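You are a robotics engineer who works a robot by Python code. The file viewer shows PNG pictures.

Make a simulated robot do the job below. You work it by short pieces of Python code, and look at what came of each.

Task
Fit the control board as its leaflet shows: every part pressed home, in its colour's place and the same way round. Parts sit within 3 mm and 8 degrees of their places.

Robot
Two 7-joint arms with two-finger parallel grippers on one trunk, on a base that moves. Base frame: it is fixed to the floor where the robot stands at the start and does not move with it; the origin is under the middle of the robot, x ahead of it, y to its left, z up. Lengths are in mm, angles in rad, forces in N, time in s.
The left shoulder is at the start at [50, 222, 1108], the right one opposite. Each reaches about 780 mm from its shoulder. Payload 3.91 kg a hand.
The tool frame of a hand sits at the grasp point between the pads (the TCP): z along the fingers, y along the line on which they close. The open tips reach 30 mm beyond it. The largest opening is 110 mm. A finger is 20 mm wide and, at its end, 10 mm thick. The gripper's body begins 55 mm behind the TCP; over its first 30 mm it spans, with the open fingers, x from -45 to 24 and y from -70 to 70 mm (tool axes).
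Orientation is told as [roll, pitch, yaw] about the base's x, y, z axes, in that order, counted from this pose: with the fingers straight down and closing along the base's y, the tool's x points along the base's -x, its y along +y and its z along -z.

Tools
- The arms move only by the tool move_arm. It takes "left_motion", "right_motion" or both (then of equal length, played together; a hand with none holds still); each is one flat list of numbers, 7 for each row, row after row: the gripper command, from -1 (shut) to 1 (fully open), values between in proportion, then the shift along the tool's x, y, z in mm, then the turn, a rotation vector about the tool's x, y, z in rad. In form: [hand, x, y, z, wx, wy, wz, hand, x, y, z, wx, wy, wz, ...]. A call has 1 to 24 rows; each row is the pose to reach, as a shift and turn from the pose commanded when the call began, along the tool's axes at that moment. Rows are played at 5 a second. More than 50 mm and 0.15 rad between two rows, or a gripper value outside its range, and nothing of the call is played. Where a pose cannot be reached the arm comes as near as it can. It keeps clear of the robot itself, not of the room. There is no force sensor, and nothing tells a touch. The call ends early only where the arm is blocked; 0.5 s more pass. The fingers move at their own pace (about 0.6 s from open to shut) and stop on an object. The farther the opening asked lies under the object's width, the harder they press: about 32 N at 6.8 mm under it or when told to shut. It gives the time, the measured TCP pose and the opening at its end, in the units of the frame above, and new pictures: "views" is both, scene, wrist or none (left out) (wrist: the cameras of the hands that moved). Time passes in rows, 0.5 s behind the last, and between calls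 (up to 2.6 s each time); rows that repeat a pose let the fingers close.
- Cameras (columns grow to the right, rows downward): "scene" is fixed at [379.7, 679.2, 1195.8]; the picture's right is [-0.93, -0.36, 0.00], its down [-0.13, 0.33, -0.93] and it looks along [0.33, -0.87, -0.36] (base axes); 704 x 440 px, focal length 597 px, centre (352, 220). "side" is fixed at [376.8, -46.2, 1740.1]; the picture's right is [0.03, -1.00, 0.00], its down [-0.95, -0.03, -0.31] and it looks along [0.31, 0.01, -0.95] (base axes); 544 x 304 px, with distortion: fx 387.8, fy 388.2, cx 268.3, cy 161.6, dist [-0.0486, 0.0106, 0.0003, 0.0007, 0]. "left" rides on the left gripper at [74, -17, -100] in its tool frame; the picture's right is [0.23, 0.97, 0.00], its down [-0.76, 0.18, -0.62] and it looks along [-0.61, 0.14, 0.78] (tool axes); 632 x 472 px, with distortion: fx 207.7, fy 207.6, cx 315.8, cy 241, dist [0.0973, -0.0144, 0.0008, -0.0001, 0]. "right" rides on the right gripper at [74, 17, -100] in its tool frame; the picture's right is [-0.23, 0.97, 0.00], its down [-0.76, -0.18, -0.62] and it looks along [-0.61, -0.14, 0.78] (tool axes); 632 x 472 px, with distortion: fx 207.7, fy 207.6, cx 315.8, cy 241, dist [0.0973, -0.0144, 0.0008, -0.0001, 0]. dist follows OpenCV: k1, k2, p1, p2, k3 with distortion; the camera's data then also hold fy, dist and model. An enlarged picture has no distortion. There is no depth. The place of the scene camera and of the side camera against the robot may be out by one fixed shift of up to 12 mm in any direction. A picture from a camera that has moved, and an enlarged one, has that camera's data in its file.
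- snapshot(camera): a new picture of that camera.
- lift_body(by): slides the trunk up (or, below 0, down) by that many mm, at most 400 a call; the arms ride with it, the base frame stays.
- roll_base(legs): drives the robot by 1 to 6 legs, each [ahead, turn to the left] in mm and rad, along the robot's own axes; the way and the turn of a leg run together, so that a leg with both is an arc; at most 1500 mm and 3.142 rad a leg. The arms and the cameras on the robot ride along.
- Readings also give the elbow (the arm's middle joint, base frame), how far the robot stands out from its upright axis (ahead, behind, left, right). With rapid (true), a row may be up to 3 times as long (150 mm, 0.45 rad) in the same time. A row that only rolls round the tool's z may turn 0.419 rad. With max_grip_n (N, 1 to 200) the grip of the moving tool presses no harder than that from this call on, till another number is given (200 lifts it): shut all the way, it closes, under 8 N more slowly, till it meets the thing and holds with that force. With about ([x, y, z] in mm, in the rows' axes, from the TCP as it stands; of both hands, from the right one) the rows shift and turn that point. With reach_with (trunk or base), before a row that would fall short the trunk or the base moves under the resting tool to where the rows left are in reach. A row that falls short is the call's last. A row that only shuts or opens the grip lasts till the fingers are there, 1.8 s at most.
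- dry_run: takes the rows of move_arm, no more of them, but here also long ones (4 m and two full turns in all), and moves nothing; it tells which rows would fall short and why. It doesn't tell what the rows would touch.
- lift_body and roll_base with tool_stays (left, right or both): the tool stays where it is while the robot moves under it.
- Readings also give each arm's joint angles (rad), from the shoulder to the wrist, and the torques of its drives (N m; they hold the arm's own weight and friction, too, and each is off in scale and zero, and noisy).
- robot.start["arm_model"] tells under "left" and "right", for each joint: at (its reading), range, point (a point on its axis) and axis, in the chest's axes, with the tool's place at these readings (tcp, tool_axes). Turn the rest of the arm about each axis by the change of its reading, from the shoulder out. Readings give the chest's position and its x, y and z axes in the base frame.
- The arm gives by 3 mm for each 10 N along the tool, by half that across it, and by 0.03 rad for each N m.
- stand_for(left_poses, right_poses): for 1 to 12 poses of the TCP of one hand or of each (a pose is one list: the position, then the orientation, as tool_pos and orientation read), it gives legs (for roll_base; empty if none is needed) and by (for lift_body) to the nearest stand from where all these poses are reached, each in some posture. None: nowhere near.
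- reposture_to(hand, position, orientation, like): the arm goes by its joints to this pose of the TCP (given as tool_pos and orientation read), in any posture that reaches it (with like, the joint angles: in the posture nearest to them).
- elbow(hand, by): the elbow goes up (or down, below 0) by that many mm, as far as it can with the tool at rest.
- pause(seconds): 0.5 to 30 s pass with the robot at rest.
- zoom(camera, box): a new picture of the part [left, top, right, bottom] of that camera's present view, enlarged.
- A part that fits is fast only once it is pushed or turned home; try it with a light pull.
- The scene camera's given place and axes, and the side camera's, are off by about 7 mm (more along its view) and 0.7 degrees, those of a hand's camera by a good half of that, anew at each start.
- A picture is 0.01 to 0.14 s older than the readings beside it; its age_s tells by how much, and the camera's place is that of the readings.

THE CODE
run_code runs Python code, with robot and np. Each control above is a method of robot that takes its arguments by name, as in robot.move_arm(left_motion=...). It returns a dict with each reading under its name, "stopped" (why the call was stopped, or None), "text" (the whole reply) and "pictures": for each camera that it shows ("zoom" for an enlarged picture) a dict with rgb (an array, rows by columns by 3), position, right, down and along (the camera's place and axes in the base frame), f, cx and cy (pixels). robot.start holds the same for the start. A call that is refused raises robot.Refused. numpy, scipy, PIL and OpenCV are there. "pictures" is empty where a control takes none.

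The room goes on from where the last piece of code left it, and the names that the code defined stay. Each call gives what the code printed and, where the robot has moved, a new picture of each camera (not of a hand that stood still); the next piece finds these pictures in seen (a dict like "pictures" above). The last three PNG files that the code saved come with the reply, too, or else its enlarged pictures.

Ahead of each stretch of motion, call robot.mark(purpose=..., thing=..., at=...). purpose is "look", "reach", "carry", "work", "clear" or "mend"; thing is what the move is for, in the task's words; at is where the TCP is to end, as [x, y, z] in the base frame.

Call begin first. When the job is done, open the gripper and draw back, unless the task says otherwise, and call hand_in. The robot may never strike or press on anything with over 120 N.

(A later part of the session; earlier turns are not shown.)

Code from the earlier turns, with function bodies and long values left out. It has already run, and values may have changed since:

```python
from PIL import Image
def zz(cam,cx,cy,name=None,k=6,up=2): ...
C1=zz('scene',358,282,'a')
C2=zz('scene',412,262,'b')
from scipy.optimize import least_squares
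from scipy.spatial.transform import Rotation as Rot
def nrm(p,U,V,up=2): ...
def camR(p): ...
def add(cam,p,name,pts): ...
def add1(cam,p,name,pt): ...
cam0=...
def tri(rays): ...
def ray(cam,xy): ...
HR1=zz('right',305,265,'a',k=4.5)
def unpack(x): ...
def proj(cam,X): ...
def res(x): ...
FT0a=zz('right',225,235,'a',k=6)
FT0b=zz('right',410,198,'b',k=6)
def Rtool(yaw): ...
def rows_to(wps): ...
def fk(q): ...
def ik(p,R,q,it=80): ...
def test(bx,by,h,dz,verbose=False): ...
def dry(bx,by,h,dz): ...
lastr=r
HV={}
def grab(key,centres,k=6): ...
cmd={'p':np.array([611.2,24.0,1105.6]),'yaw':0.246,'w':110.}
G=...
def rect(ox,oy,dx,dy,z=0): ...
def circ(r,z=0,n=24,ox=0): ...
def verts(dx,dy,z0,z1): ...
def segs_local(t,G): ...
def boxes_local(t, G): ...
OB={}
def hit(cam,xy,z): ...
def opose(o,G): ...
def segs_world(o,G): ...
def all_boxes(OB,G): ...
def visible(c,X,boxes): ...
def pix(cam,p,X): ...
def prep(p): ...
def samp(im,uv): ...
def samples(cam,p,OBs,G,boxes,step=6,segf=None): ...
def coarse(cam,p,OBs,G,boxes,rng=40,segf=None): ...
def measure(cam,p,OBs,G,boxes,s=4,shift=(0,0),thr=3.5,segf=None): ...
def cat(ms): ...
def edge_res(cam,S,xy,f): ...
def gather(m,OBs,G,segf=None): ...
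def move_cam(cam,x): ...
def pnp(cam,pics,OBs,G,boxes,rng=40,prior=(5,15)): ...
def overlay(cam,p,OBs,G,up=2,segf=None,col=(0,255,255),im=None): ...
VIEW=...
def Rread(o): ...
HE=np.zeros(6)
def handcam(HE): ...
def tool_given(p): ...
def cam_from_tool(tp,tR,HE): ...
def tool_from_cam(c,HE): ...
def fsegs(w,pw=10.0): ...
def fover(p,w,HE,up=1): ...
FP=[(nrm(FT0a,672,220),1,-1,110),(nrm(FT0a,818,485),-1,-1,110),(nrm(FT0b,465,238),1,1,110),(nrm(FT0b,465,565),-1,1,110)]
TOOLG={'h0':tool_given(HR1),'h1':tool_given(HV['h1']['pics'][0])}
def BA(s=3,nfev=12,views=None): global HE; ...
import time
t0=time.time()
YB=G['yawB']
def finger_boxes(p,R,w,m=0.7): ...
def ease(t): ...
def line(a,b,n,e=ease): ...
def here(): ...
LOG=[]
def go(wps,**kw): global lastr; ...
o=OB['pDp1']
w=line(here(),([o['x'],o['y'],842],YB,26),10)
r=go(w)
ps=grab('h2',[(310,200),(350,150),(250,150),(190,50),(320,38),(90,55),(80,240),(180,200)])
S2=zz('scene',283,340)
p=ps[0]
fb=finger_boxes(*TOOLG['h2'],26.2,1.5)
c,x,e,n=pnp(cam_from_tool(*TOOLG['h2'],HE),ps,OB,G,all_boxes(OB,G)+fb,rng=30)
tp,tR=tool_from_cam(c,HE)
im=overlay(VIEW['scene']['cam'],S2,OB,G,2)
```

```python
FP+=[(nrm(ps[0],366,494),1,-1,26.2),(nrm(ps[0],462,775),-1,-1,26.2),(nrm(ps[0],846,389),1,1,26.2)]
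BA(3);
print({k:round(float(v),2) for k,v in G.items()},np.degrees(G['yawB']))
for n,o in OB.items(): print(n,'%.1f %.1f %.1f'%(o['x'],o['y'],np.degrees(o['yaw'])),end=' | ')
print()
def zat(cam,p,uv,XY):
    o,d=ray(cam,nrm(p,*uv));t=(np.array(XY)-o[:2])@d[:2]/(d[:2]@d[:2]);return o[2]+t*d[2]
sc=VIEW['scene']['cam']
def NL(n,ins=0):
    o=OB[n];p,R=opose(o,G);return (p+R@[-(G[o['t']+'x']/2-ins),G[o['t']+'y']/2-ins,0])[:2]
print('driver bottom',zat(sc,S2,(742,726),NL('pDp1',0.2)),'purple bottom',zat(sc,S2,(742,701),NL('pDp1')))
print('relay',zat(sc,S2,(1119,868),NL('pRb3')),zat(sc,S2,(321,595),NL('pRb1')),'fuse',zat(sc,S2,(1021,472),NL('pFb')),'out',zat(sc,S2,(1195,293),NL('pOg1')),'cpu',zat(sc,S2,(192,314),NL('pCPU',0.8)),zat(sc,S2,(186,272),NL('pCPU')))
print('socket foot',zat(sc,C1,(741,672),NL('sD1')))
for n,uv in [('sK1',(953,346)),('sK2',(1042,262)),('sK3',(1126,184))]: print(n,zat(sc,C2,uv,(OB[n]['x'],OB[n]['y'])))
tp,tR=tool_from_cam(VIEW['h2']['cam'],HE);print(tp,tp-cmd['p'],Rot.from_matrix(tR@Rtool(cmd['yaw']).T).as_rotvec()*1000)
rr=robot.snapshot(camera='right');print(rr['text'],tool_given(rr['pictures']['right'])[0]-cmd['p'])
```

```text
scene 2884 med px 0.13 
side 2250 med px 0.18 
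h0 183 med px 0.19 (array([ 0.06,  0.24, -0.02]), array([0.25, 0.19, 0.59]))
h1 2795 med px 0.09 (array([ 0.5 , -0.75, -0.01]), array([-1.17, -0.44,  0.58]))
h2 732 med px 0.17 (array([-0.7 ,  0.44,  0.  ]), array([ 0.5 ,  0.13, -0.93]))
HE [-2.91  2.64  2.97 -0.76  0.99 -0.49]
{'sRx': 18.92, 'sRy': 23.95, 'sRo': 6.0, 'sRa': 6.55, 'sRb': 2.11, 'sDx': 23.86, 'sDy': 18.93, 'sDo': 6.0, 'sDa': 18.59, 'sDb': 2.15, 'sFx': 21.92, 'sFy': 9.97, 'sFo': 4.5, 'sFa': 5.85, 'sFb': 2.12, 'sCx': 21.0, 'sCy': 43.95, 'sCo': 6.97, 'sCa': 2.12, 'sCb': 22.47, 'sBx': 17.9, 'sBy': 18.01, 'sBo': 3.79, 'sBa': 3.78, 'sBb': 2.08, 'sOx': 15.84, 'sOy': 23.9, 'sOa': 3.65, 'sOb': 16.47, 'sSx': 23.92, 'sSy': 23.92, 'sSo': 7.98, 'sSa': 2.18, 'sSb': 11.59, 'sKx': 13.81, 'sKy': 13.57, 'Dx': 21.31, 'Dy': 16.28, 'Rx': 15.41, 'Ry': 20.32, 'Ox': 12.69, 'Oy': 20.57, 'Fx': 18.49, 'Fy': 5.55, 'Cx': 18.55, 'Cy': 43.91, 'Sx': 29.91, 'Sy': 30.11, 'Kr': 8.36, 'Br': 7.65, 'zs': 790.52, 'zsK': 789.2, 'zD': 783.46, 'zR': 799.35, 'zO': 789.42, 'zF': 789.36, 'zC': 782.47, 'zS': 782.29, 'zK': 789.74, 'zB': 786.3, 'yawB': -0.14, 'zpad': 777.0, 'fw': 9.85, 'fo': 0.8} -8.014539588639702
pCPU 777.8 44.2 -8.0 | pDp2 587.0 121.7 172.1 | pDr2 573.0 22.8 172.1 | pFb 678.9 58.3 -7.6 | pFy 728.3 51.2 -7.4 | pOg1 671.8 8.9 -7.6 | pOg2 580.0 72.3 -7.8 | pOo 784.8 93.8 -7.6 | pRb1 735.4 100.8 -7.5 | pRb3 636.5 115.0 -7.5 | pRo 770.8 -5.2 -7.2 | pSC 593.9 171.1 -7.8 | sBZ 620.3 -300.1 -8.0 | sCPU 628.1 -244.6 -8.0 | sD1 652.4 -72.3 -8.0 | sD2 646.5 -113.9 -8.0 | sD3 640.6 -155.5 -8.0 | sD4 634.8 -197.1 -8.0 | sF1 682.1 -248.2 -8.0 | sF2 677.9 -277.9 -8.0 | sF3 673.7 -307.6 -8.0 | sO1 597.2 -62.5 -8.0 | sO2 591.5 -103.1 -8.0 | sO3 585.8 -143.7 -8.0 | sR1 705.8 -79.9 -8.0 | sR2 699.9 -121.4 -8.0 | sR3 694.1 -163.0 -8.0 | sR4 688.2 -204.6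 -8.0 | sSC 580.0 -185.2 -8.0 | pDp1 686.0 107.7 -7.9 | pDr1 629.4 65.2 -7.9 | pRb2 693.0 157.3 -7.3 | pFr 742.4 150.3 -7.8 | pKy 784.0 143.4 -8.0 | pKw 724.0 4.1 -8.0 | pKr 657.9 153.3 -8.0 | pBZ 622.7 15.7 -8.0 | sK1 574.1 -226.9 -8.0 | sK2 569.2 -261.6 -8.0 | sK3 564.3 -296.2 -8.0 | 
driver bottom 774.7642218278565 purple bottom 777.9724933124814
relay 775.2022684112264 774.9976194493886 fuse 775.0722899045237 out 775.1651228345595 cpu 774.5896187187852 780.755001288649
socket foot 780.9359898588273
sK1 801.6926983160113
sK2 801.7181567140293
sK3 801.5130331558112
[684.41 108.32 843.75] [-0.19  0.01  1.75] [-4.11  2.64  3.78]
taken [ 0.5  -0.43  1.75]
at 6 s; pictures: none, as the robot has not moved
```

```python
G['zpad']=775.0
off=np.array([-0.2,0.0,1.75]);offyaw=0.004
def hand_centres(X_list,cam):
    out=[]
    for X in X_list:
        q=proj(cam,np.array(X));r2=q@q;d=1+0.0973*r2-0.0144*r2*r2
        out.append((315.8+207.7*q[0]*d,241+207.6*q[1]*d))
    return out
def look(held=None,centres=((310,205),(215,215),(405,190),(295,110),(200,120),(395,100)),rng=25):
    ps=[zz('right',cx,cy,None,k=(6 if i==0 else 5)) for i,(cx,cy) in enumerate(centres)]
    tg=tool_given(ps[0]);st={n:o for n,o in OB.items() if n!=held}
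    fb=finger_boxes(*tg,lastr['right_width'],1.5)
    if held: fb.append((tg[0]+tg[1]@[0,0,24],tg[1],np.array([G.get(OB[held]['t']+'x',17)/2+2,lastr['right_width']/2+1,16])))
    c0=cam_from_tool(*tg,HE);bx=all_boxes(st,G)+fb
    # one common coarse shift from the best-covered pictures, then edges
    c,x,e,n=pnp(c0,ps,st,G,bx,rng=rng,prior=(2,4))
    tp,tR=tool_from_cam(c,HE);rv=Rot.from_matrix(tR@Rtool(cmd['yaw']).T).as_rotvec()
    print('look: n',n,'med %.2f'%e,'dx',x,'| tool',tp,'tool-cmd',tp-cmd['p'],'mrad',rv*1000)
    return dict(c=c,ps=ps,tp=tp,tR=tR,rv=rv,st=st,fb=finger_boxes(tp,tR,lastr['right_width'],0.0))
def fit_obj(o,views,keys=('x','y','yaw'),sig=None,ss=(7,5,3,2.5),segf=None,extra=None,crs=0):
    o=dict(o);o.setdefault('z',opose(o,G)[0][2]);o0=dict(o);sig=sig or {}
    sc=lambda k:0.01 if k=='yaw' else 1
    def mk(x):
        q=dict(o0)
        for k,v in zip(keys,x): q[k]=o0[k]+v*sc(k)
        return q
    x=np.zeros(len(keys))
    for it,s in enumerate(ss):
        ms=[]
        for c,p,bx in views:
            b=bx+all_boxes({'o':o},G)
            m=measure(c,p,{'o':o},G,b,s,coarse(c,p,{'o':o},G,b,crs,segf) if (crs and it==0) else (0,0),segf=segf)
            if m is not None and len(m[0]): ms.append((c,m))
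        f=lambda x:np.concatenate([edge_res(c,(segf or segs_world)(mk(x),G)[m[1]],m[2],m[3]) for c,m in ms]+[[v/sig.get(k,5) for k,v in zip(keys,x)]])
        so=least_squares(f,x,loss='cauchy',f_scale=s/4);x=so.x;o=mk(x)
    info=[{int(i):(int((m[1]==i).sum()),round(float(np.median(edge_res(c,(segf or segs_world)(o,G)[m[1]],m[2],m[3])[m[1]==i])),1)) for i in set(m[1])} for c,m in ms] if o['t'] not in 'KB' else [(len(m[0]),round(float(np.median(np.abs(edge_res(c,(segf or segs_world)(o,G)[m[1]],m[2],m[3])))),2)) for c,m in ms]
    return o,info
def in_tool(o,L): return L['tR'].T@(opose(o,G)[0]-L['tp'])
held='pDp1';o=OB[held]
tgt=np.array([o['x'],o['y'],775+1.3+30])-off
robot.mark(purpose='reach',thing='purple driver',at=list(map(float,tgt)))
w=line(here(),(tgt,YB-offyaw,26),4)+[(tgt,YB-offyaw,26),(tgt,YB-offyaw,9)]
r=go(w)
L=look(held)
o1,info=fit_obj(o,[(L['c'],L['ps'][0],[])],crs=15);print(o1,info,'in tool',in_tool(o1,L))
Image.fromarray(overlay(L['c'],L['ps'][0],{'o':o1},G,2)).save('a.png')
```

```text
t=8.1 cmd [686.17 107.72 804.55] read-cmd [ 1.93 -0.12  0.35] mrad [-3.    2.    1.08] w 15.5 stop None
look: n 279 med 0.41 dx [-0.66  0.67 -0.45  0.35 -0.02  1.25] | tool [687.54 106.99 805.29] tool-cmd [ 1.37 -0.73  0.74] mrad [-1.67  1.46  0.99]
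{'t': 'D', 'x': np.float64(686.1693162348063), 'y': np.float64(106.48174694984817), 'yaw': np.float64(-0.1395402328012116), 'z': np.float64(783.4556512203233)} [{1: (14, -0.3), 2: (14, 0.0), 3: (5, -1.1)}] in tool [ 1.26 -0.66 21.84]
at 8 s; pictures: scene, right, side, a.png
```

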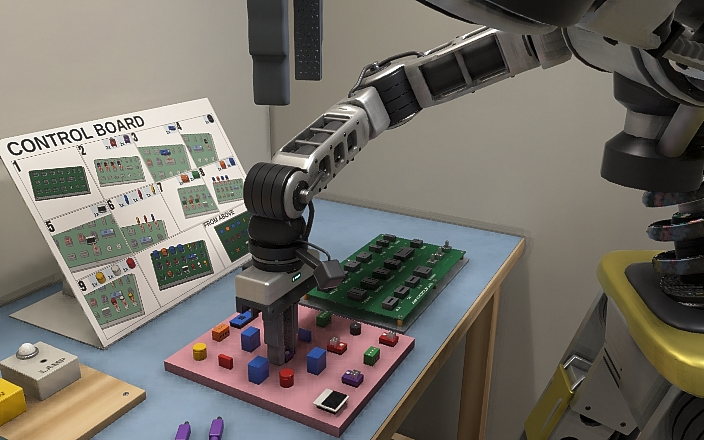

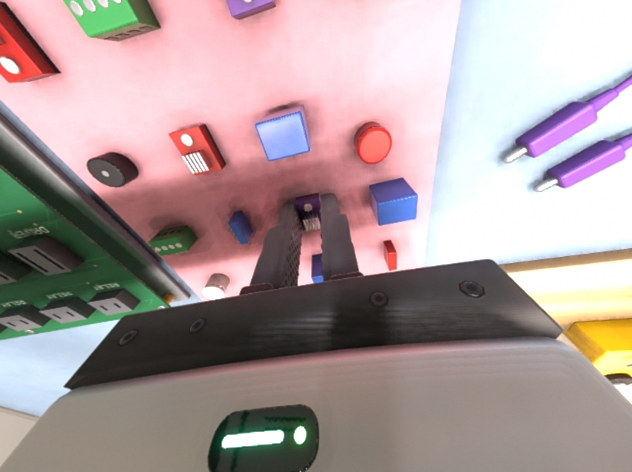

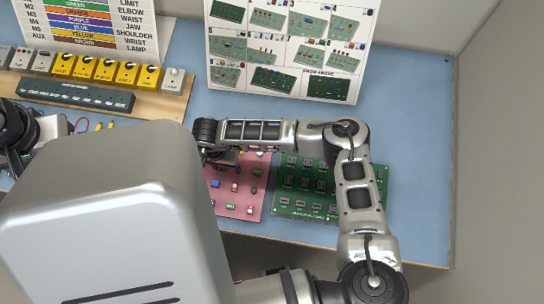

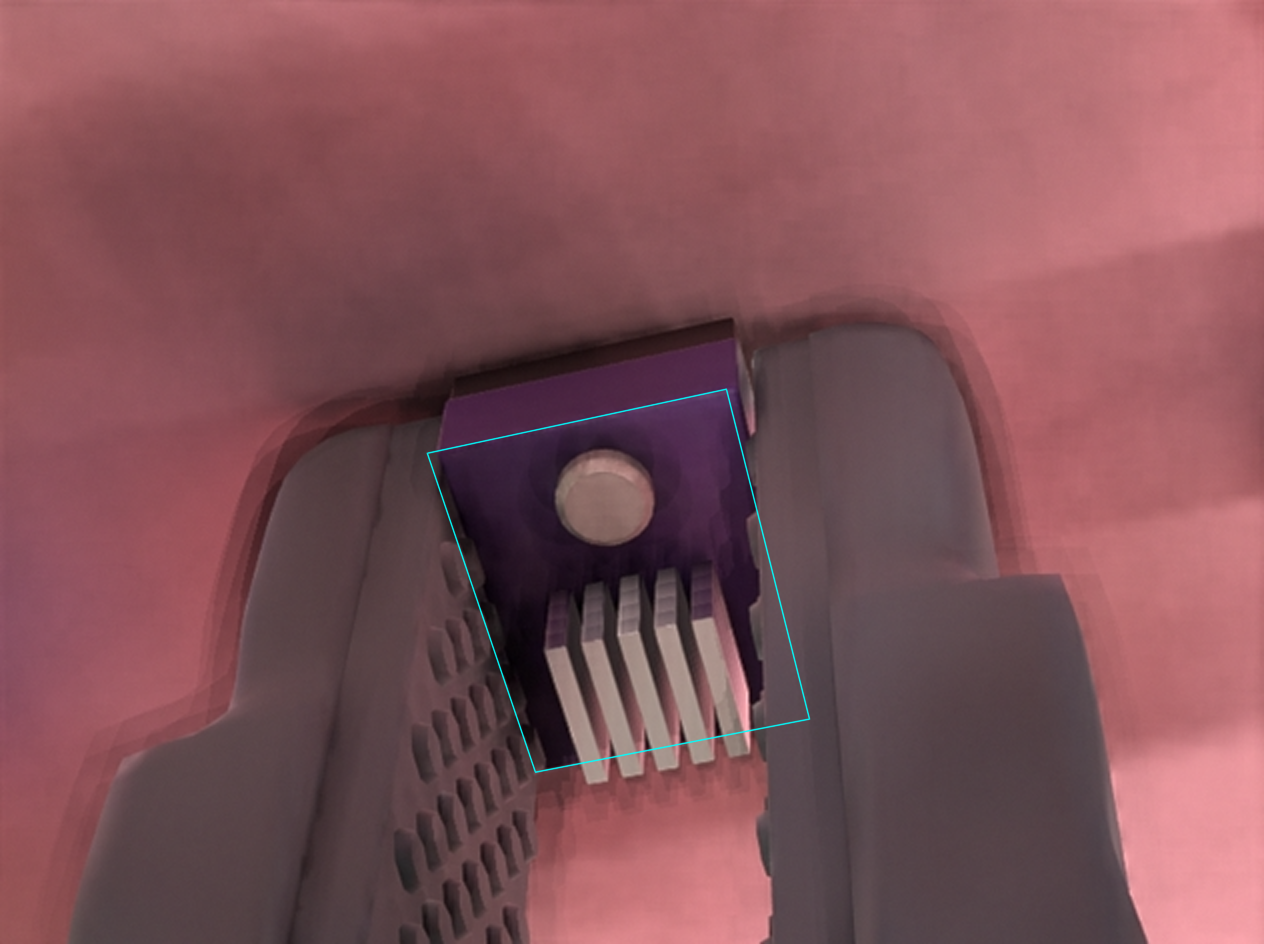

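```python
q=[hit(L['c'],nrm(L['ps'][0],*uv),G['zD']) for uv in [(438,451),(739,386)]]
print([L['tR'].T@(a-L['tp']) for a in q])
Lg=L;pt=in_tool(o1,L);pt[1]=0.0
def carry_rows(a,b,zs,n=None,up=3,dn=3):
    # up, across, down on one flowing path
    pa,pb=np.array(a[0],float),np.array(b[0],float);D=np.linalg.norm((pb-pa)[:2]);dy=abs(b[1]-a[1])
    n=n or int(max(3,np.ceil(D*1.5/46),np.ceil(dy/0.147)))
    out=[]
    h=zs-pa[2]
    for f in ([0.18,0.55,0.9] if up==3 else [0.4,0.9] if up==2 else [0.8] if up==1 else []): out.append((pa+[0,0,h*f],a[1],a[2]))
    for t in np.arange(1,n+1)/n:
        p=pa+(pb-pa)*ease(t);p[2]=zs if t<1 else zs+(pb[2]-zs)*0.3
        out.append((p,a[1]+(b[1]-a[1])*t,a[2]+(b[2]-a[2])*min(1,1.5*t)))
    z0=out[-1][0][2]
    for t in np.arange(1,dn+1)/dn: out.append((np.r_[pb[:2],z0+(pb[2]-z0)*(1-(1-t)**2)],b[1],b[2]))
    return out
HT={'D':8.5,'R':24.3,'O':14.3,'F':14.3,'C':7.5,'S':7.3,'K':14.7,'B':11.3}
def tcp_for(sock,pt,t,gap,yaw=None):
    s=OB[sock];return np.array([s['x'],s['y'],opose(s,G)[0][2]+gap+HT[t]])-Rtool(YB if yaw is None else yaw)@pt
sock='sD1';off=np.array([0.5,0,1.0])
tgt=tcp_for(sock,pt,'D',11)-off
robot.mark(purpose='carry',thing='purple driver',at=list(map(float,tcp_for(sock,pt,'D',0))))
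r=go(carry_rows(here(),(tgt,YB-0.002,9),850,dn=2))
L=look(held)
def held_obj(L,pt,t,dyaw=0):
    p=L['tp']+L['tR']@pt;return dict(t=t,x=p[0],y=p[1],z=p[2],yaw=cmd['yaw']+L['rv'][2]+dyaw)
def sview(X,k=6):
    q=proj(VIEW['scene']['cam'],np.array(X));return zz('scene',352+597.4*q[0],220+597.4*q[1],None,k=k)
def err(o,sock):
    s=OB[sock];d=np.array([o['x']-s['x'],o['y']-s['y']]);return d
def crop(im,c,w,h):
    x=int(np.clip(c[0]-w/2,0,im.shape[1]-w));y=int(np.clip(c[1]-h/2,0,im.shape[0]-h));return im[y:y+h,x:x+w]
def show(L,o,sock,name='a',ov=True):
    X=np.array([o['x'],o['y'],(o['z']+790.5)/2-2]);S=sview(X);sc=VIEW['scene']['cam'];ob={'o':o}
    if sock: ob['s']=OB[sock]
    if not ov: ob={}
    a=crop(overlay(L['c'],L['ps'][0],ob,G,2),2*pix(L['c'],L['ps'][0],X),640,640)
    b=crop(overlay(sc,S,ob,G,3),3*pix(sc,S,X),640,640)
    Image.fromarray(np.hstack([a,b])).save(name+'.png');return S
oh=held_obj(L,pt,'D');print(oh,err(oh,sock))
S=show(L,oh,sock)
```

```text
[array([11.86, -8.22, 21.87]), array([11.94,  8.15, 21.83])]
t=10.8 cmd [653.15 -72.51 830.86] read-cmd [-0.15  0.11  0.24] mrad [-3.    2.   -1.92] w 15.4 stop None
look: n 778 med 0.20 dx [-0.18 -0.04  0.18  3.38  0.93  1.47] | tool [652.65 -72.45 833.33] tool-cmd [-0.5   0.06  2.47] mrad [-1.95  4.2  -0.88]
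{'t': 'D', 'x': np.float64(651.3098123713088), 'y': np.float64(-72.31583939487291), 'z': np.float64(811.4951242884856), 'yaw': np.float64(-0.14196321135801834)} [-1.09  0.02]
at 11 s; pictures: scene, right, side, a.png
```

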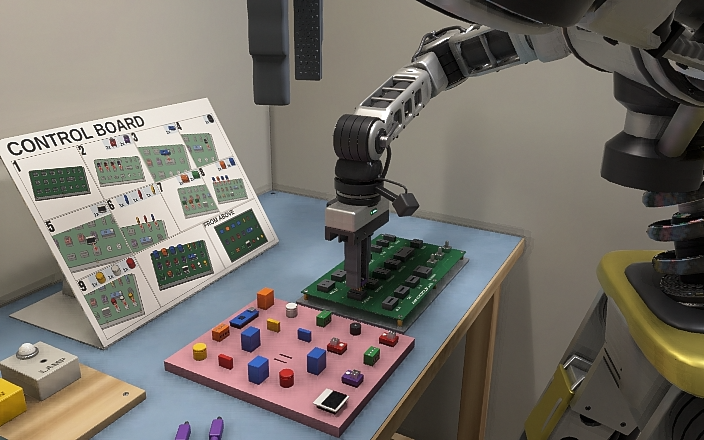

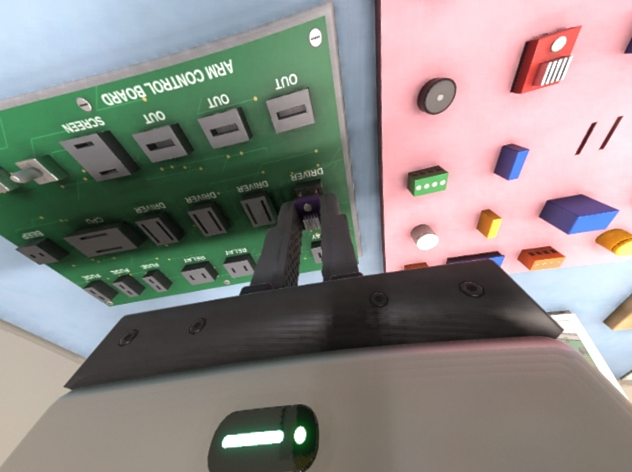

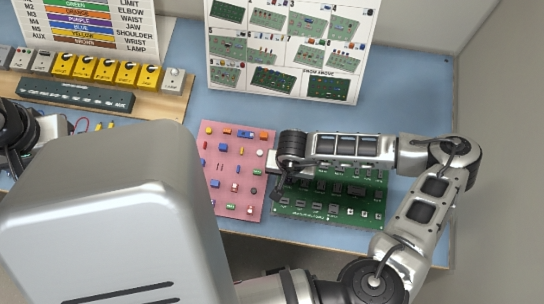

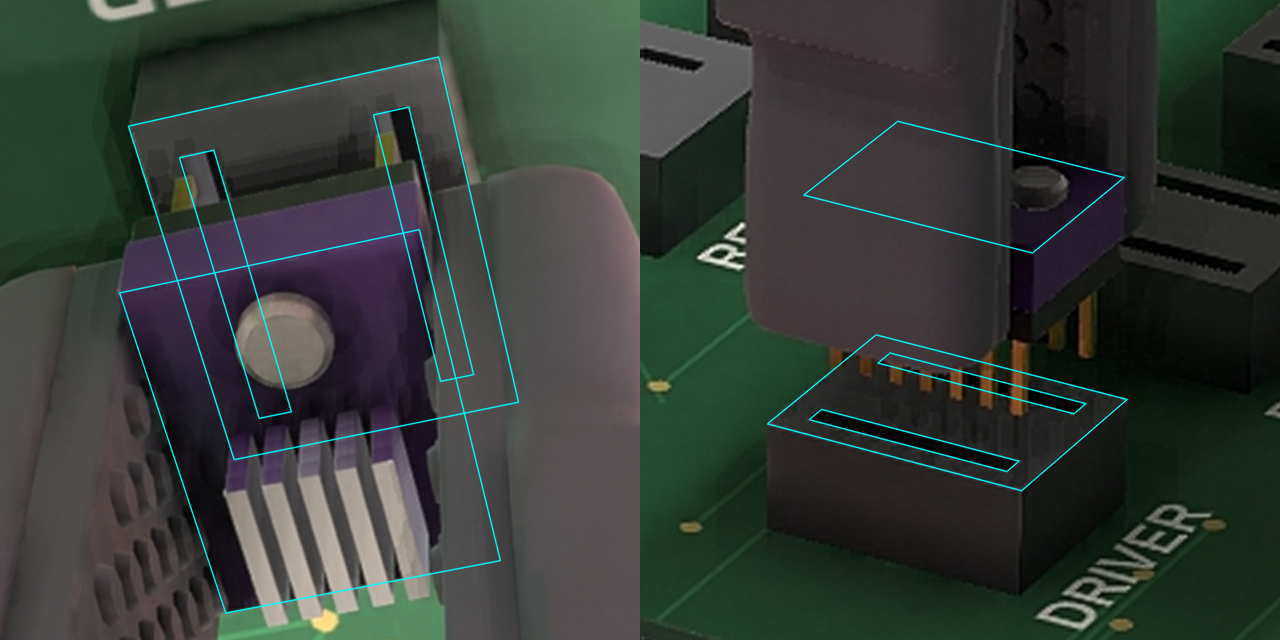

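```python
e=err(oh,sock)
tgt=cmd['p']+[-e[0],-e[1],-3.8]
r=go([(tgt+[0,0,1.5],YB-0.001,9),(tgt,YB-0.001,9)])
L=look(held);oh=held_obj(L,pt,'D');print(oh,err(oh,sock),'gap',oh['z']-8.5-G['zs'])
S=show(L,oh,sock,ov=False)
```

```text
t=11.6 cmd [654.24 -72.54 827.06] read-cmd [-0.64 -0.36 -0.36] mrad [-4.    2.   -2.92] w 15.4 stop None
look: n 727 med 0.19 dx [ 0.14  0.45  0.94 -0.94  1.99  0.38] | tool [653.95 -72.32 828.93] tool-cmd [-0.29  0.21  1.87] mrad [-3.4   4.32 -2.47]
{'t': 'D', 'x': np.float64(652.6029311923087), 'y': np.float64(-72.21885784148411), 'z': np.float64(807.1001227244251), 'yaw': np.float64(-0.14254757019725)} [0.21 0.12] gap 8.076650801054711
at 12 s; pictures: scene, right, side, a.png
```

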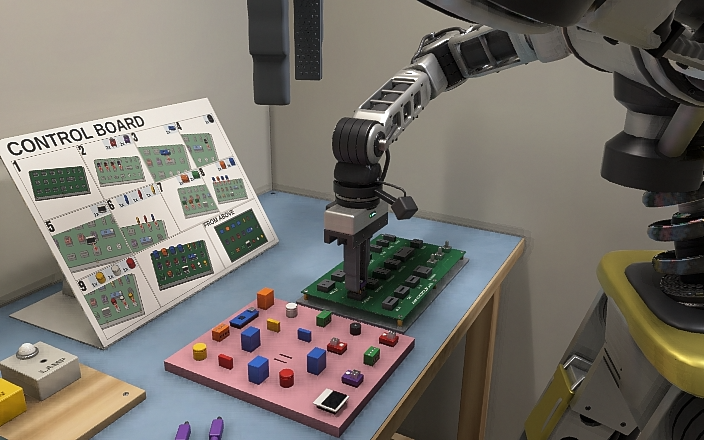

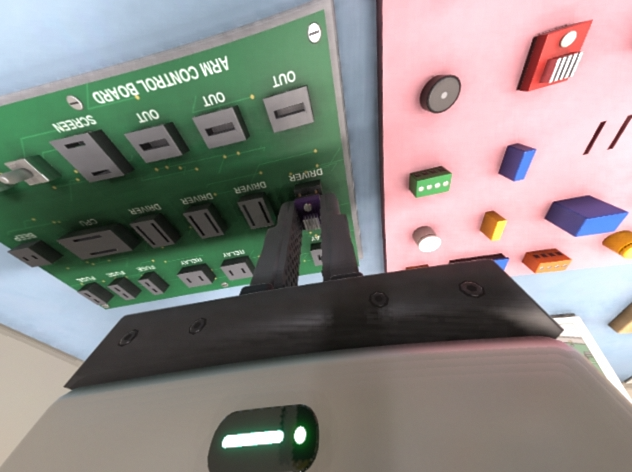

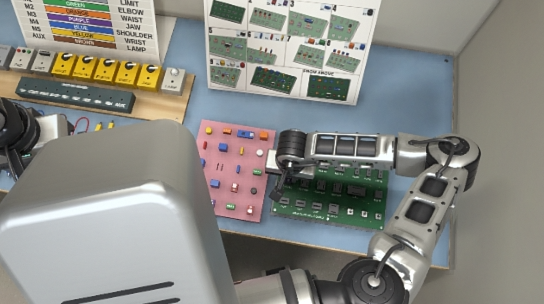

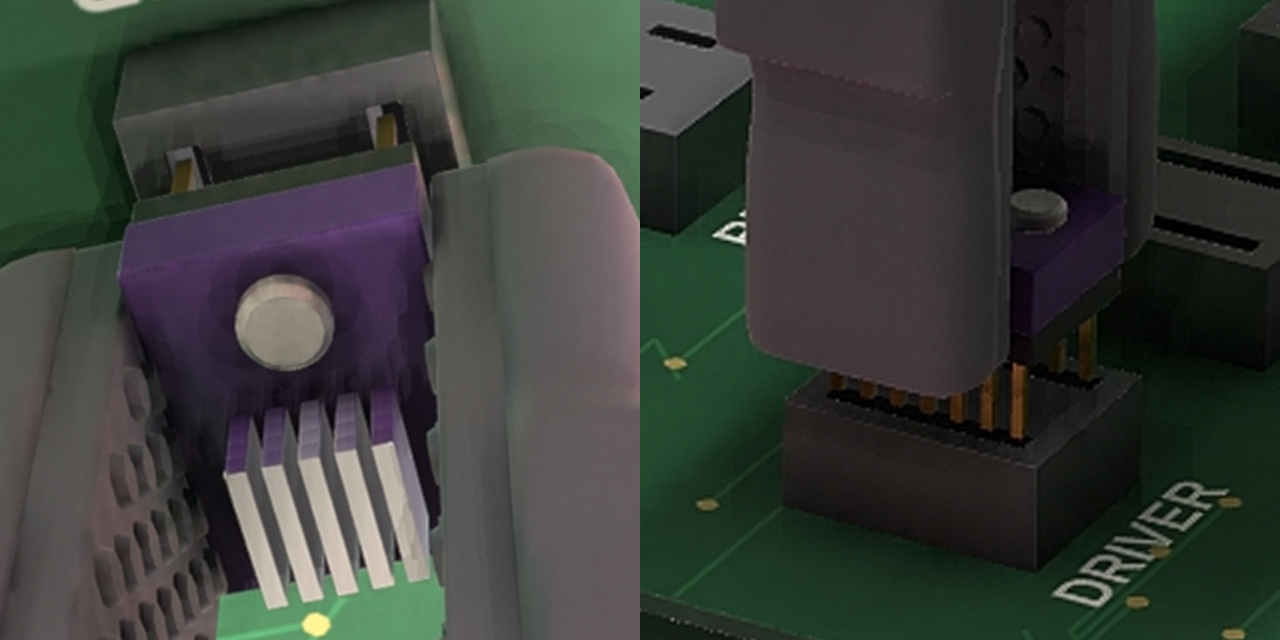

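```python
e=err(oh,sock);gap=oh['z']-8.5-G['zs']
seat=cmd['p']+[-e[0]*0.7,-e[1]*0.7,-gap]
robot.mark(purpose='work',thing='purple driver',at=list(map(float,tcp_for(sock,pt,'D',0))))
r=go([(seat+[0,0,dz],cmd['yaw'],9) for dz in (5.5,2,-2,-6)])
print(r['right_joint torques'])
L=look(held);oh=held_obj(L,pt,'D');print(oh,err(oh,sock),'gap',oh['z']-8.5-G['zs'])
S=show(L,oh,None)
```

```text
t=12.6 cmd [654.09 -72.62 812.99] read-cmd [-0.59  0.92  6.61] mrad [-3.    0.   -1.92] w 15.4 stop None
[6.09, 0.35, 2.11, -0.2, -0.64, -0.99, 0.07]
look: n 661 med 0.20 dx [ 0.47 -0.67  1.21  4.29  3.1   0.39] | tool [654.12 -72.44 822.12] tool-cmd [0.03 0.18 9.13] mrad [-0.47  4.4  -0.68]
{'t': 'D', 'x': np.float64(652.7755778429843), 'y': np.float64(-72.27753294399315), 'z': np.float64(800.2840292683807), 'yaw': np.float64(-0.14076280369745647)} [0.38 0.06] gap 1.2605573450102838
at 13 s; pictures: scene, right, side, a.png
```

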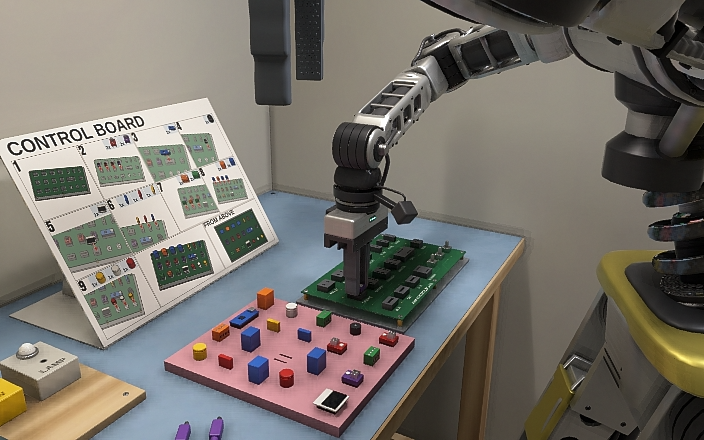

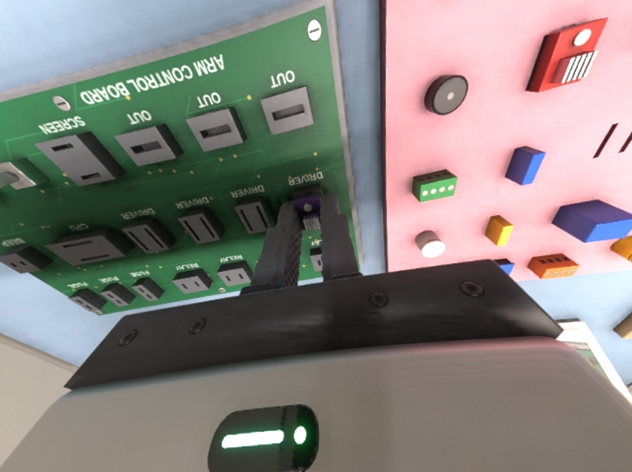

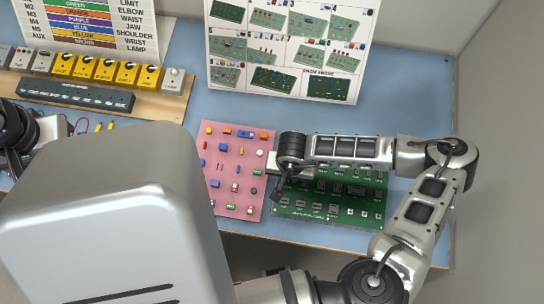

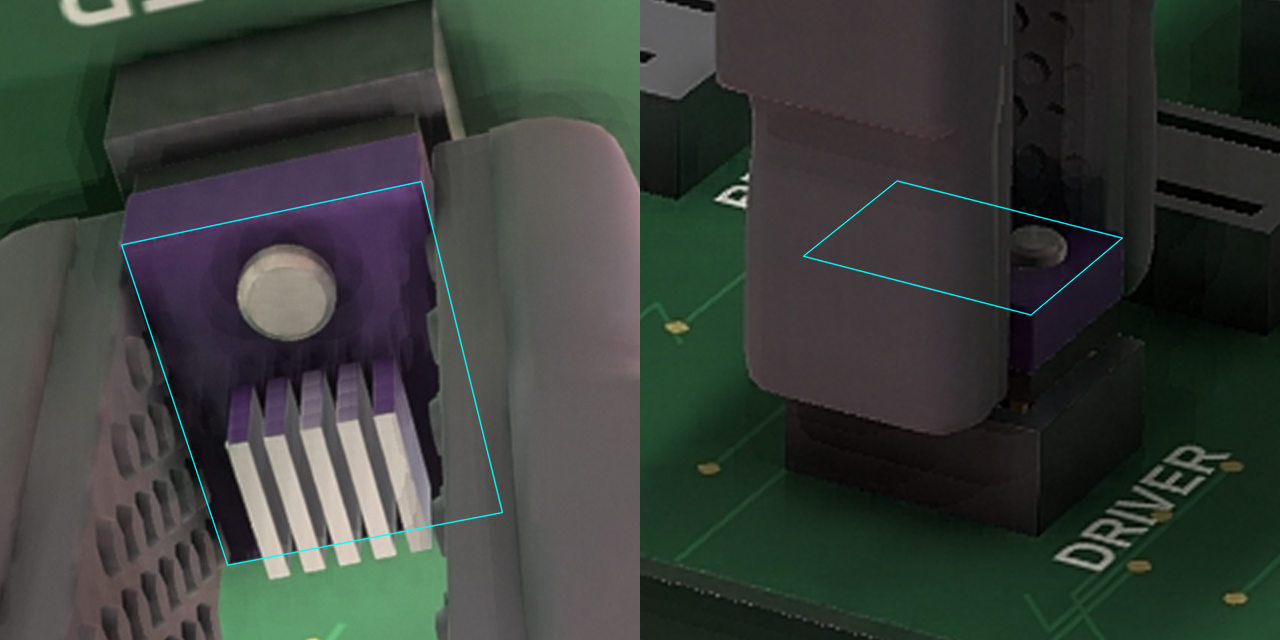

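```python
r=go([(seat+[0,0,dz],cmd['yaw'],9) for dz in (-8.5,-10.5)])
print(r['right_joint torques'])
L=look(held);oh=held_obj(L,pt,'D');print(oh,err(oh,sock),'gap',oh['z']-8.5-G['zs'])
S=show(L,oh,None)
```

```text
t=13.2 cmd [654.09 -72.62 808.49] read-cmd [-0.59  0.92 11.01] mrad [-3.    0.   -1.92] w 15.4 stop None
[3.7, 1.07, 0.58, -1.25, -0.85, -1.27, -0.01]
look: n 653 med 0.19 dx [ 0.37 -0.41 -0.2   2.17  1.72 -0.1 ] | tool [654.09 -72.35 820.87] tool-cmd [ 0.    0.27 12.39] mrad [-2.35  2.7  -0.52]
{'t': 'D', 'x': np.float64(652.783924392256), 'y': np.float64(-72.22720917247918), 'z': np.float64(799.039692442587), 'yaw': np.float64(-0.14060367204789992)} [0.39 0.11] gap 0.016220519216631146
at 13 s; pictures: scene, side, a.png
```

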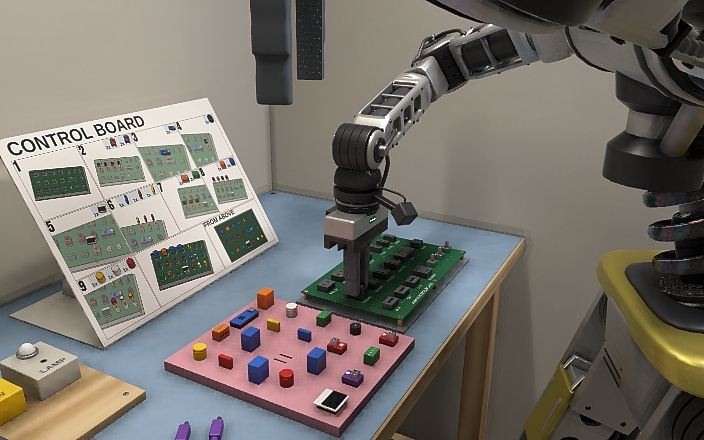

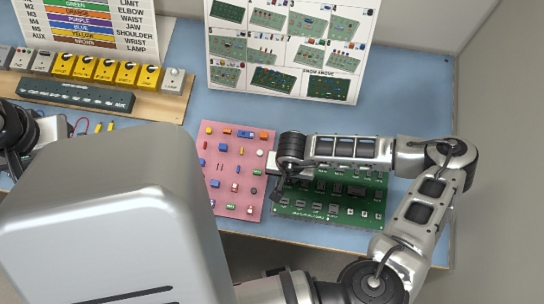

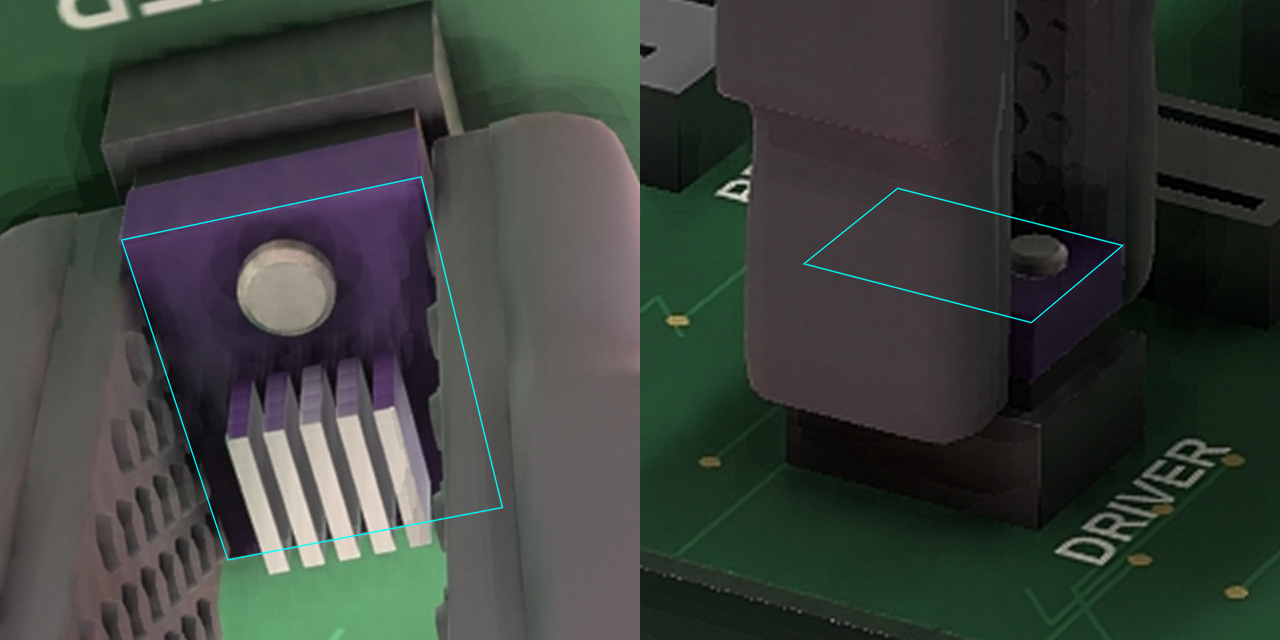

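```python
r=go([(seat+[0,0,dz],cmd['yaw'],9) for dz in (-3,2.5)])
print(r['right_joint torques'])
L=look(held);oh=held_obj(L,pt,'D');print(oh,err(oh,sock),'gap',oh['z']-8.5-G['zs'])
S=show(L,oh,None)
```

```text
t=13.9 cmd [654.09 -72.62 821.49] read-cmd [-0.39  0.92 -1.89] mrad [-4.    3.   -1.92] w 15.4 stop None
[11.82, 2.25, 6.49, 2.68, -0.33, -0.06, -0.02]
look: n 654 med 0.19 dx [ 0.15 -0.38  0.11  1.72  1.96  0.48] | tool [654.21 -72.36 820.96] tool-cmd [ 0.12  0.27 -0.52] mrad [-3.3   6.19 -0.98]
{'t': 'D', 'x': np.float64(652.8268527708443), 'y': np.float64(-72.25101650245155), 'z': np.float64(799.131813469168), 'yaw': np.float64(-0.14106103363392702)} [0.43 0.09] gap 0.10834154579765709
at 14 s; pictures: scene, side, a.png
```

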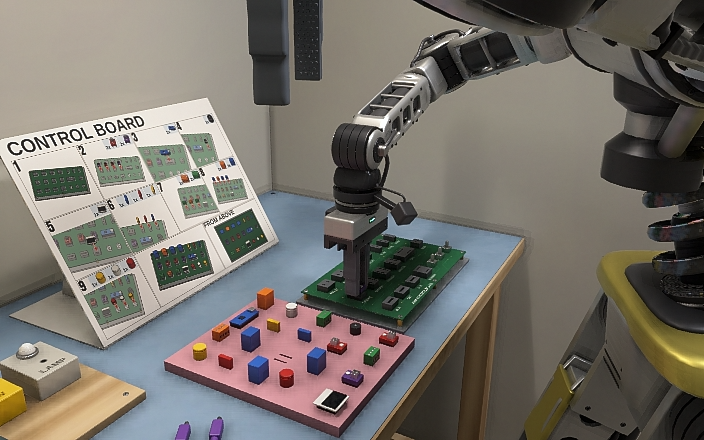

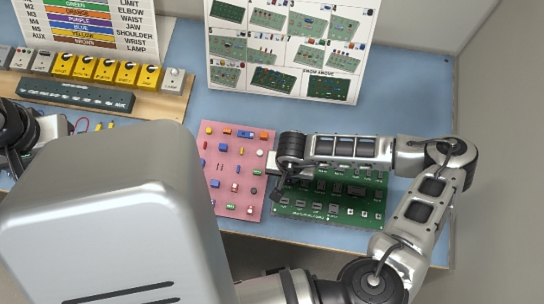

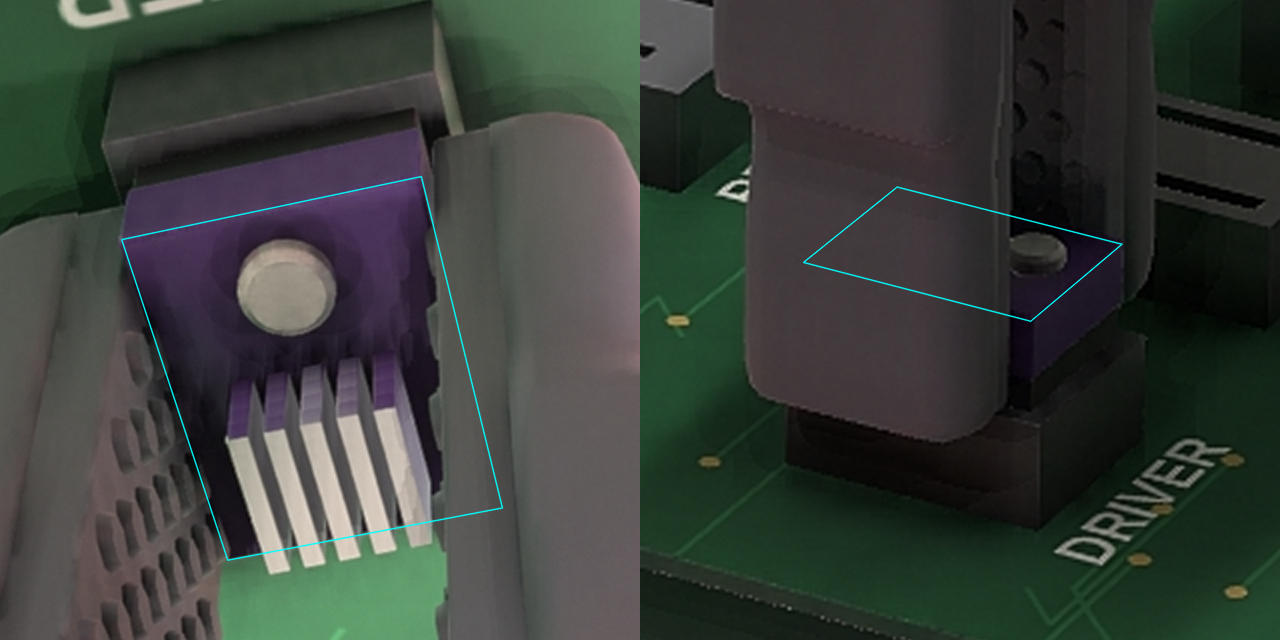

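```python
_sl=segs_local;_bl=boxes_local
def segs_local(t,G): return _sl('s'+t[1],G)[4:] if t[0]=='h' else _sl(t,G)
def boxes_local(t,G): return [] if t[0]=='h' else _bl(t,G)
PLACED={}
def look(held=None,centres=((310,205),(215,215),(405,190),(295,110),(200,120),(395,100),(110,200)),rng=20,quiet=False):
    ps=[zz('right',cx,cy,None,k=(6 if i==0 else 5)) for i,(cx,cy) in enumerate(centres)]
    tg=tool_given(ps[0]);st={n:o for n,o in OB.items() if n!=held}
    fb=finger_boxes(*tg,lastr['right_width'],1.5)
    if held:
        t=OB[held]['t'];fb.append((tg[0]+tg[1]@[0,0,31-HT[t]/2],tg[1],np.array([G.get(t+'x',17)/2+2,lastr['right_width']/2+1,HT[t]/2+5])))
    c0=cam_from_tool(*tg,HE);bx=all_boxes(st,G)+all_boxes(PLACED,G)+fb
    c,x,e,n=pnp(c0,ps,st,G,bx,rng=rng,prior=(2,4))
    if e>0.6 or np.abs(x[:3]).max()>3:
        c2,x2,e2,n2=pnp(c0,ps,st,G,bx,rng=0,prior=(2,4))
        if e2<e: c,x,e,n=c2,x2,e2,n2
    tp,tR=tool_from_cam(c,HE);rv=Rot.from_matrix(tR@Rtool(cmd['yaw']).T).as_rotvec()
    print('  look: n',n,'med %.2f'%e,'dx',x[:3],'tool-cmd',tp-cmd['p'],'mrad',(rv*1000).round(0))
    return dict(c=c,ps=ps,tp=tp,tR=tR,rv=rv,st=st,e=e,n=n,x=x)
def done(held,sock,oh):
    PLACED[held]=dict(oh);PLACED[held]['sock']=sock;OB.pop(held)
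def lifted(held):
    o=OB[held]
    if o['t']!='K': OB['h'+held]=dict(t='h'+o['t'],x=o['x'],y=o['y'],yaw=o['yaw'],z=G['zpad'])
WID={'D':16.3,'R':20.6,'O':20.6,'F':5.8,'C':44,'S':30,'K':16.9,'B':15.3}
TIP={'D':2.2,'R':8,'O':3.5,'F':3.5,'C':2.2,'S':2.2,'K':3,'B':2.5}
offP=np.array([0.8,-0.4,1.2])
def pick(name,thing,yaw,zs,wrel,marg=9,grip=7,wid=None,**kw):
    global held,pt,Lg,dyaw
    o=OB[name];t=o['t'];wd=wid or WID[t];wo=wd+marg
    tgt=np.array([o['x'],o['y'],G['zpad']+TIP[t]+30])-offP
    a=here();a=(a[0]+[0,0,-1.0],a[1],wrel)
    robot.mark(purpose='clear',thing=thing0,at=list(map(float,a[0]+[0,0,20])))
    go([a,(a[0]+[0,0,6],a[1],wrel),(a[0]+[0,0,20],a[1],wrel)]) if False else None
    robot.mark(purpose='reach',thing=thing,at=list(map(float,tgt)))
    w=[a]+carry_rows(a,(tgt,yaw,wo),zs,up=2,dn=4)+[(tgt,yaw,wo),(tgt,yaw,max(wd-grip,0))]
    go(w,**kw);held=name
    return measure_grip()
def measure_grip():
    global pt,Lg,dyaw
    o=OB[held];t=o['t']
    L=Lg=look(held);pt=in_tool(o,L);print('  map part in tool',pt);pt[1]=0
    ty=cmd['yaw']+L['rv'][2];dyaw=np.round((o['yaw']-ty)/(np.pi/2))*np.pi/2
    oh=held_obj(L,pt,t,dyaw);return L,oh
def ends(o,G):  # only the edges that the pads don't touch
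    S=segs_world(o,G)
    return S if o['t'] in 'KB' else S[[0,2]] if abs(np.sin(dyaw))<0.5 else S[[1,3]]
def refit_x(L,pt,t):
    o=held_obj(L,pt,t,dyaw);fb=finger_boxes(L['tp'],L['tR'],lastr['right_width'],0.5)
    o2,info=fit_obj(o,[(L['c'],L['ps'][0],fb)],keys=('x',),ss=(5,3,2.5),segf=ends)
    return in_tool(o2,L)[0]-pt[0],info
lifted('pDp1');done('pDp1','sD1',oh);thing0='purple driver'
L,oh=pick('pDr1','red driver',YB-0.001,845,25)
print(refit_x(L,pt,'D'))
Image.fromarray(crop(overlay(L['c'],L['ps'][0],{'o':oh},G,2),(610,520),640,640)).save('a.png')
```

```text
t=17.5 cmd [628.62  65.61 806.  ] read-cmd [-0.72 -0.71  0.4 ] mrad [ 0.   -3.   -1.92] w 15.6 stop None
  look: n 341 med 0.36 dx [-0.69 -0.81 -0.42] tool-cmd [ 0.39 -0.71  0.41] mrad [-1. -3. -3.]
  map part in tool [-0.29  0.38 22.96]
(np.float64(0.07724381670262206), [{1: (14, 0.1)}])
at 18 s; pictures: scene, right, side, a.png
```

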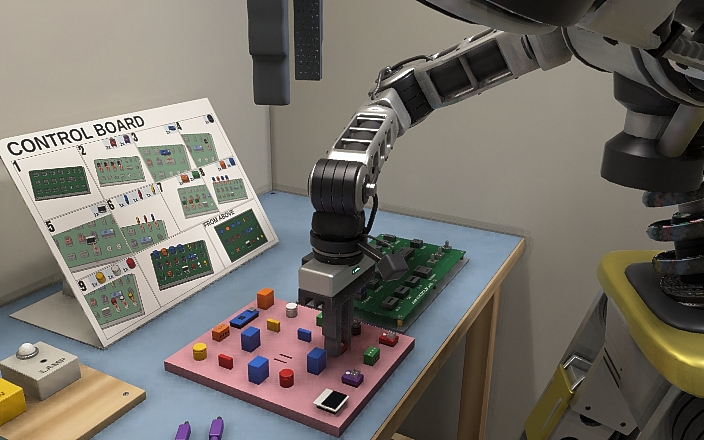

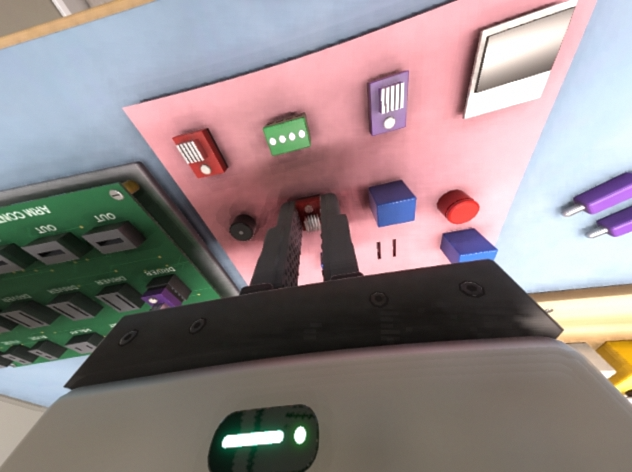

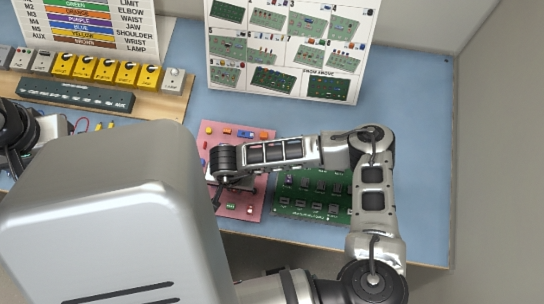

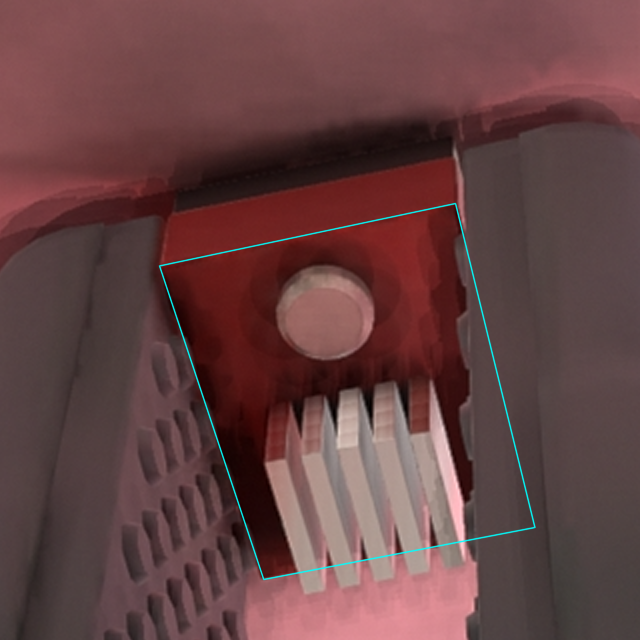

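```python
offB=np.array([-0.3,0.1,2.2]);PIN={'D':7.5}
def gap_of(oh,sock): return oh['z']-HT[oh['t']]-opose(OB[sock],G)[0][2]
def yerr(oh): return (oh['yaw']-YB+np.pi/2)%np.pi-np.pi/2
def state(tag=''):
    global L,oh
    L=look(held);t=OB[held]['t'];oh=held_obj(L,pt,t,dyaw)
    dx,info=refit_x(L,pt,t)
    print(' ',tag,'err',err(oh,sock),'yaw mrad %.0f'%(1000*yerr(oh)),'gap %.2f'%gap_of(oh,sock),'slip %.2f'%dx,info)
    return dx
def carry(s,thing,yaw,zs,gap,rows=None):
    global sock,thing0
    sock=s;thing0=thing;t=OB[held]['t'];lifted(held)
    tgt=tcp_for(sock,pt,t,gap,yaw)-offB
    robot.mark(purpose='carry',thing=thing,at=list(map(float,tcp_for(sock,pt,t,0,yaw))))
    w=rows(tgt) if rows else carry_rows(here(),(tgt,yaw,cmd['w']),zs,dn=3)
    go(w);state('hover');show(L,oh,sock)
carry('sD2','red driver',YB,851,9.5)
```

```text
t=20.4 cmd [ 646.53 -113.96  829.28] read-cmd [-1.13  0.56 -0.58] mrad [-1.   -3.   -2.92] w 15.6 stop None
  look: n 1068 med 0.25 dx [ 1.19 -1.04 -0.92] tool-cmd [-0.52  0.17  0.51] mrad [-1. -3. -2.]
  hover err [-0.16  0.05] yaw mrad -2 gap 7.81 slip 0.07 [{1: (10, -0.0)}]
at 20 s; pictures: scene, right, side, a.png
```

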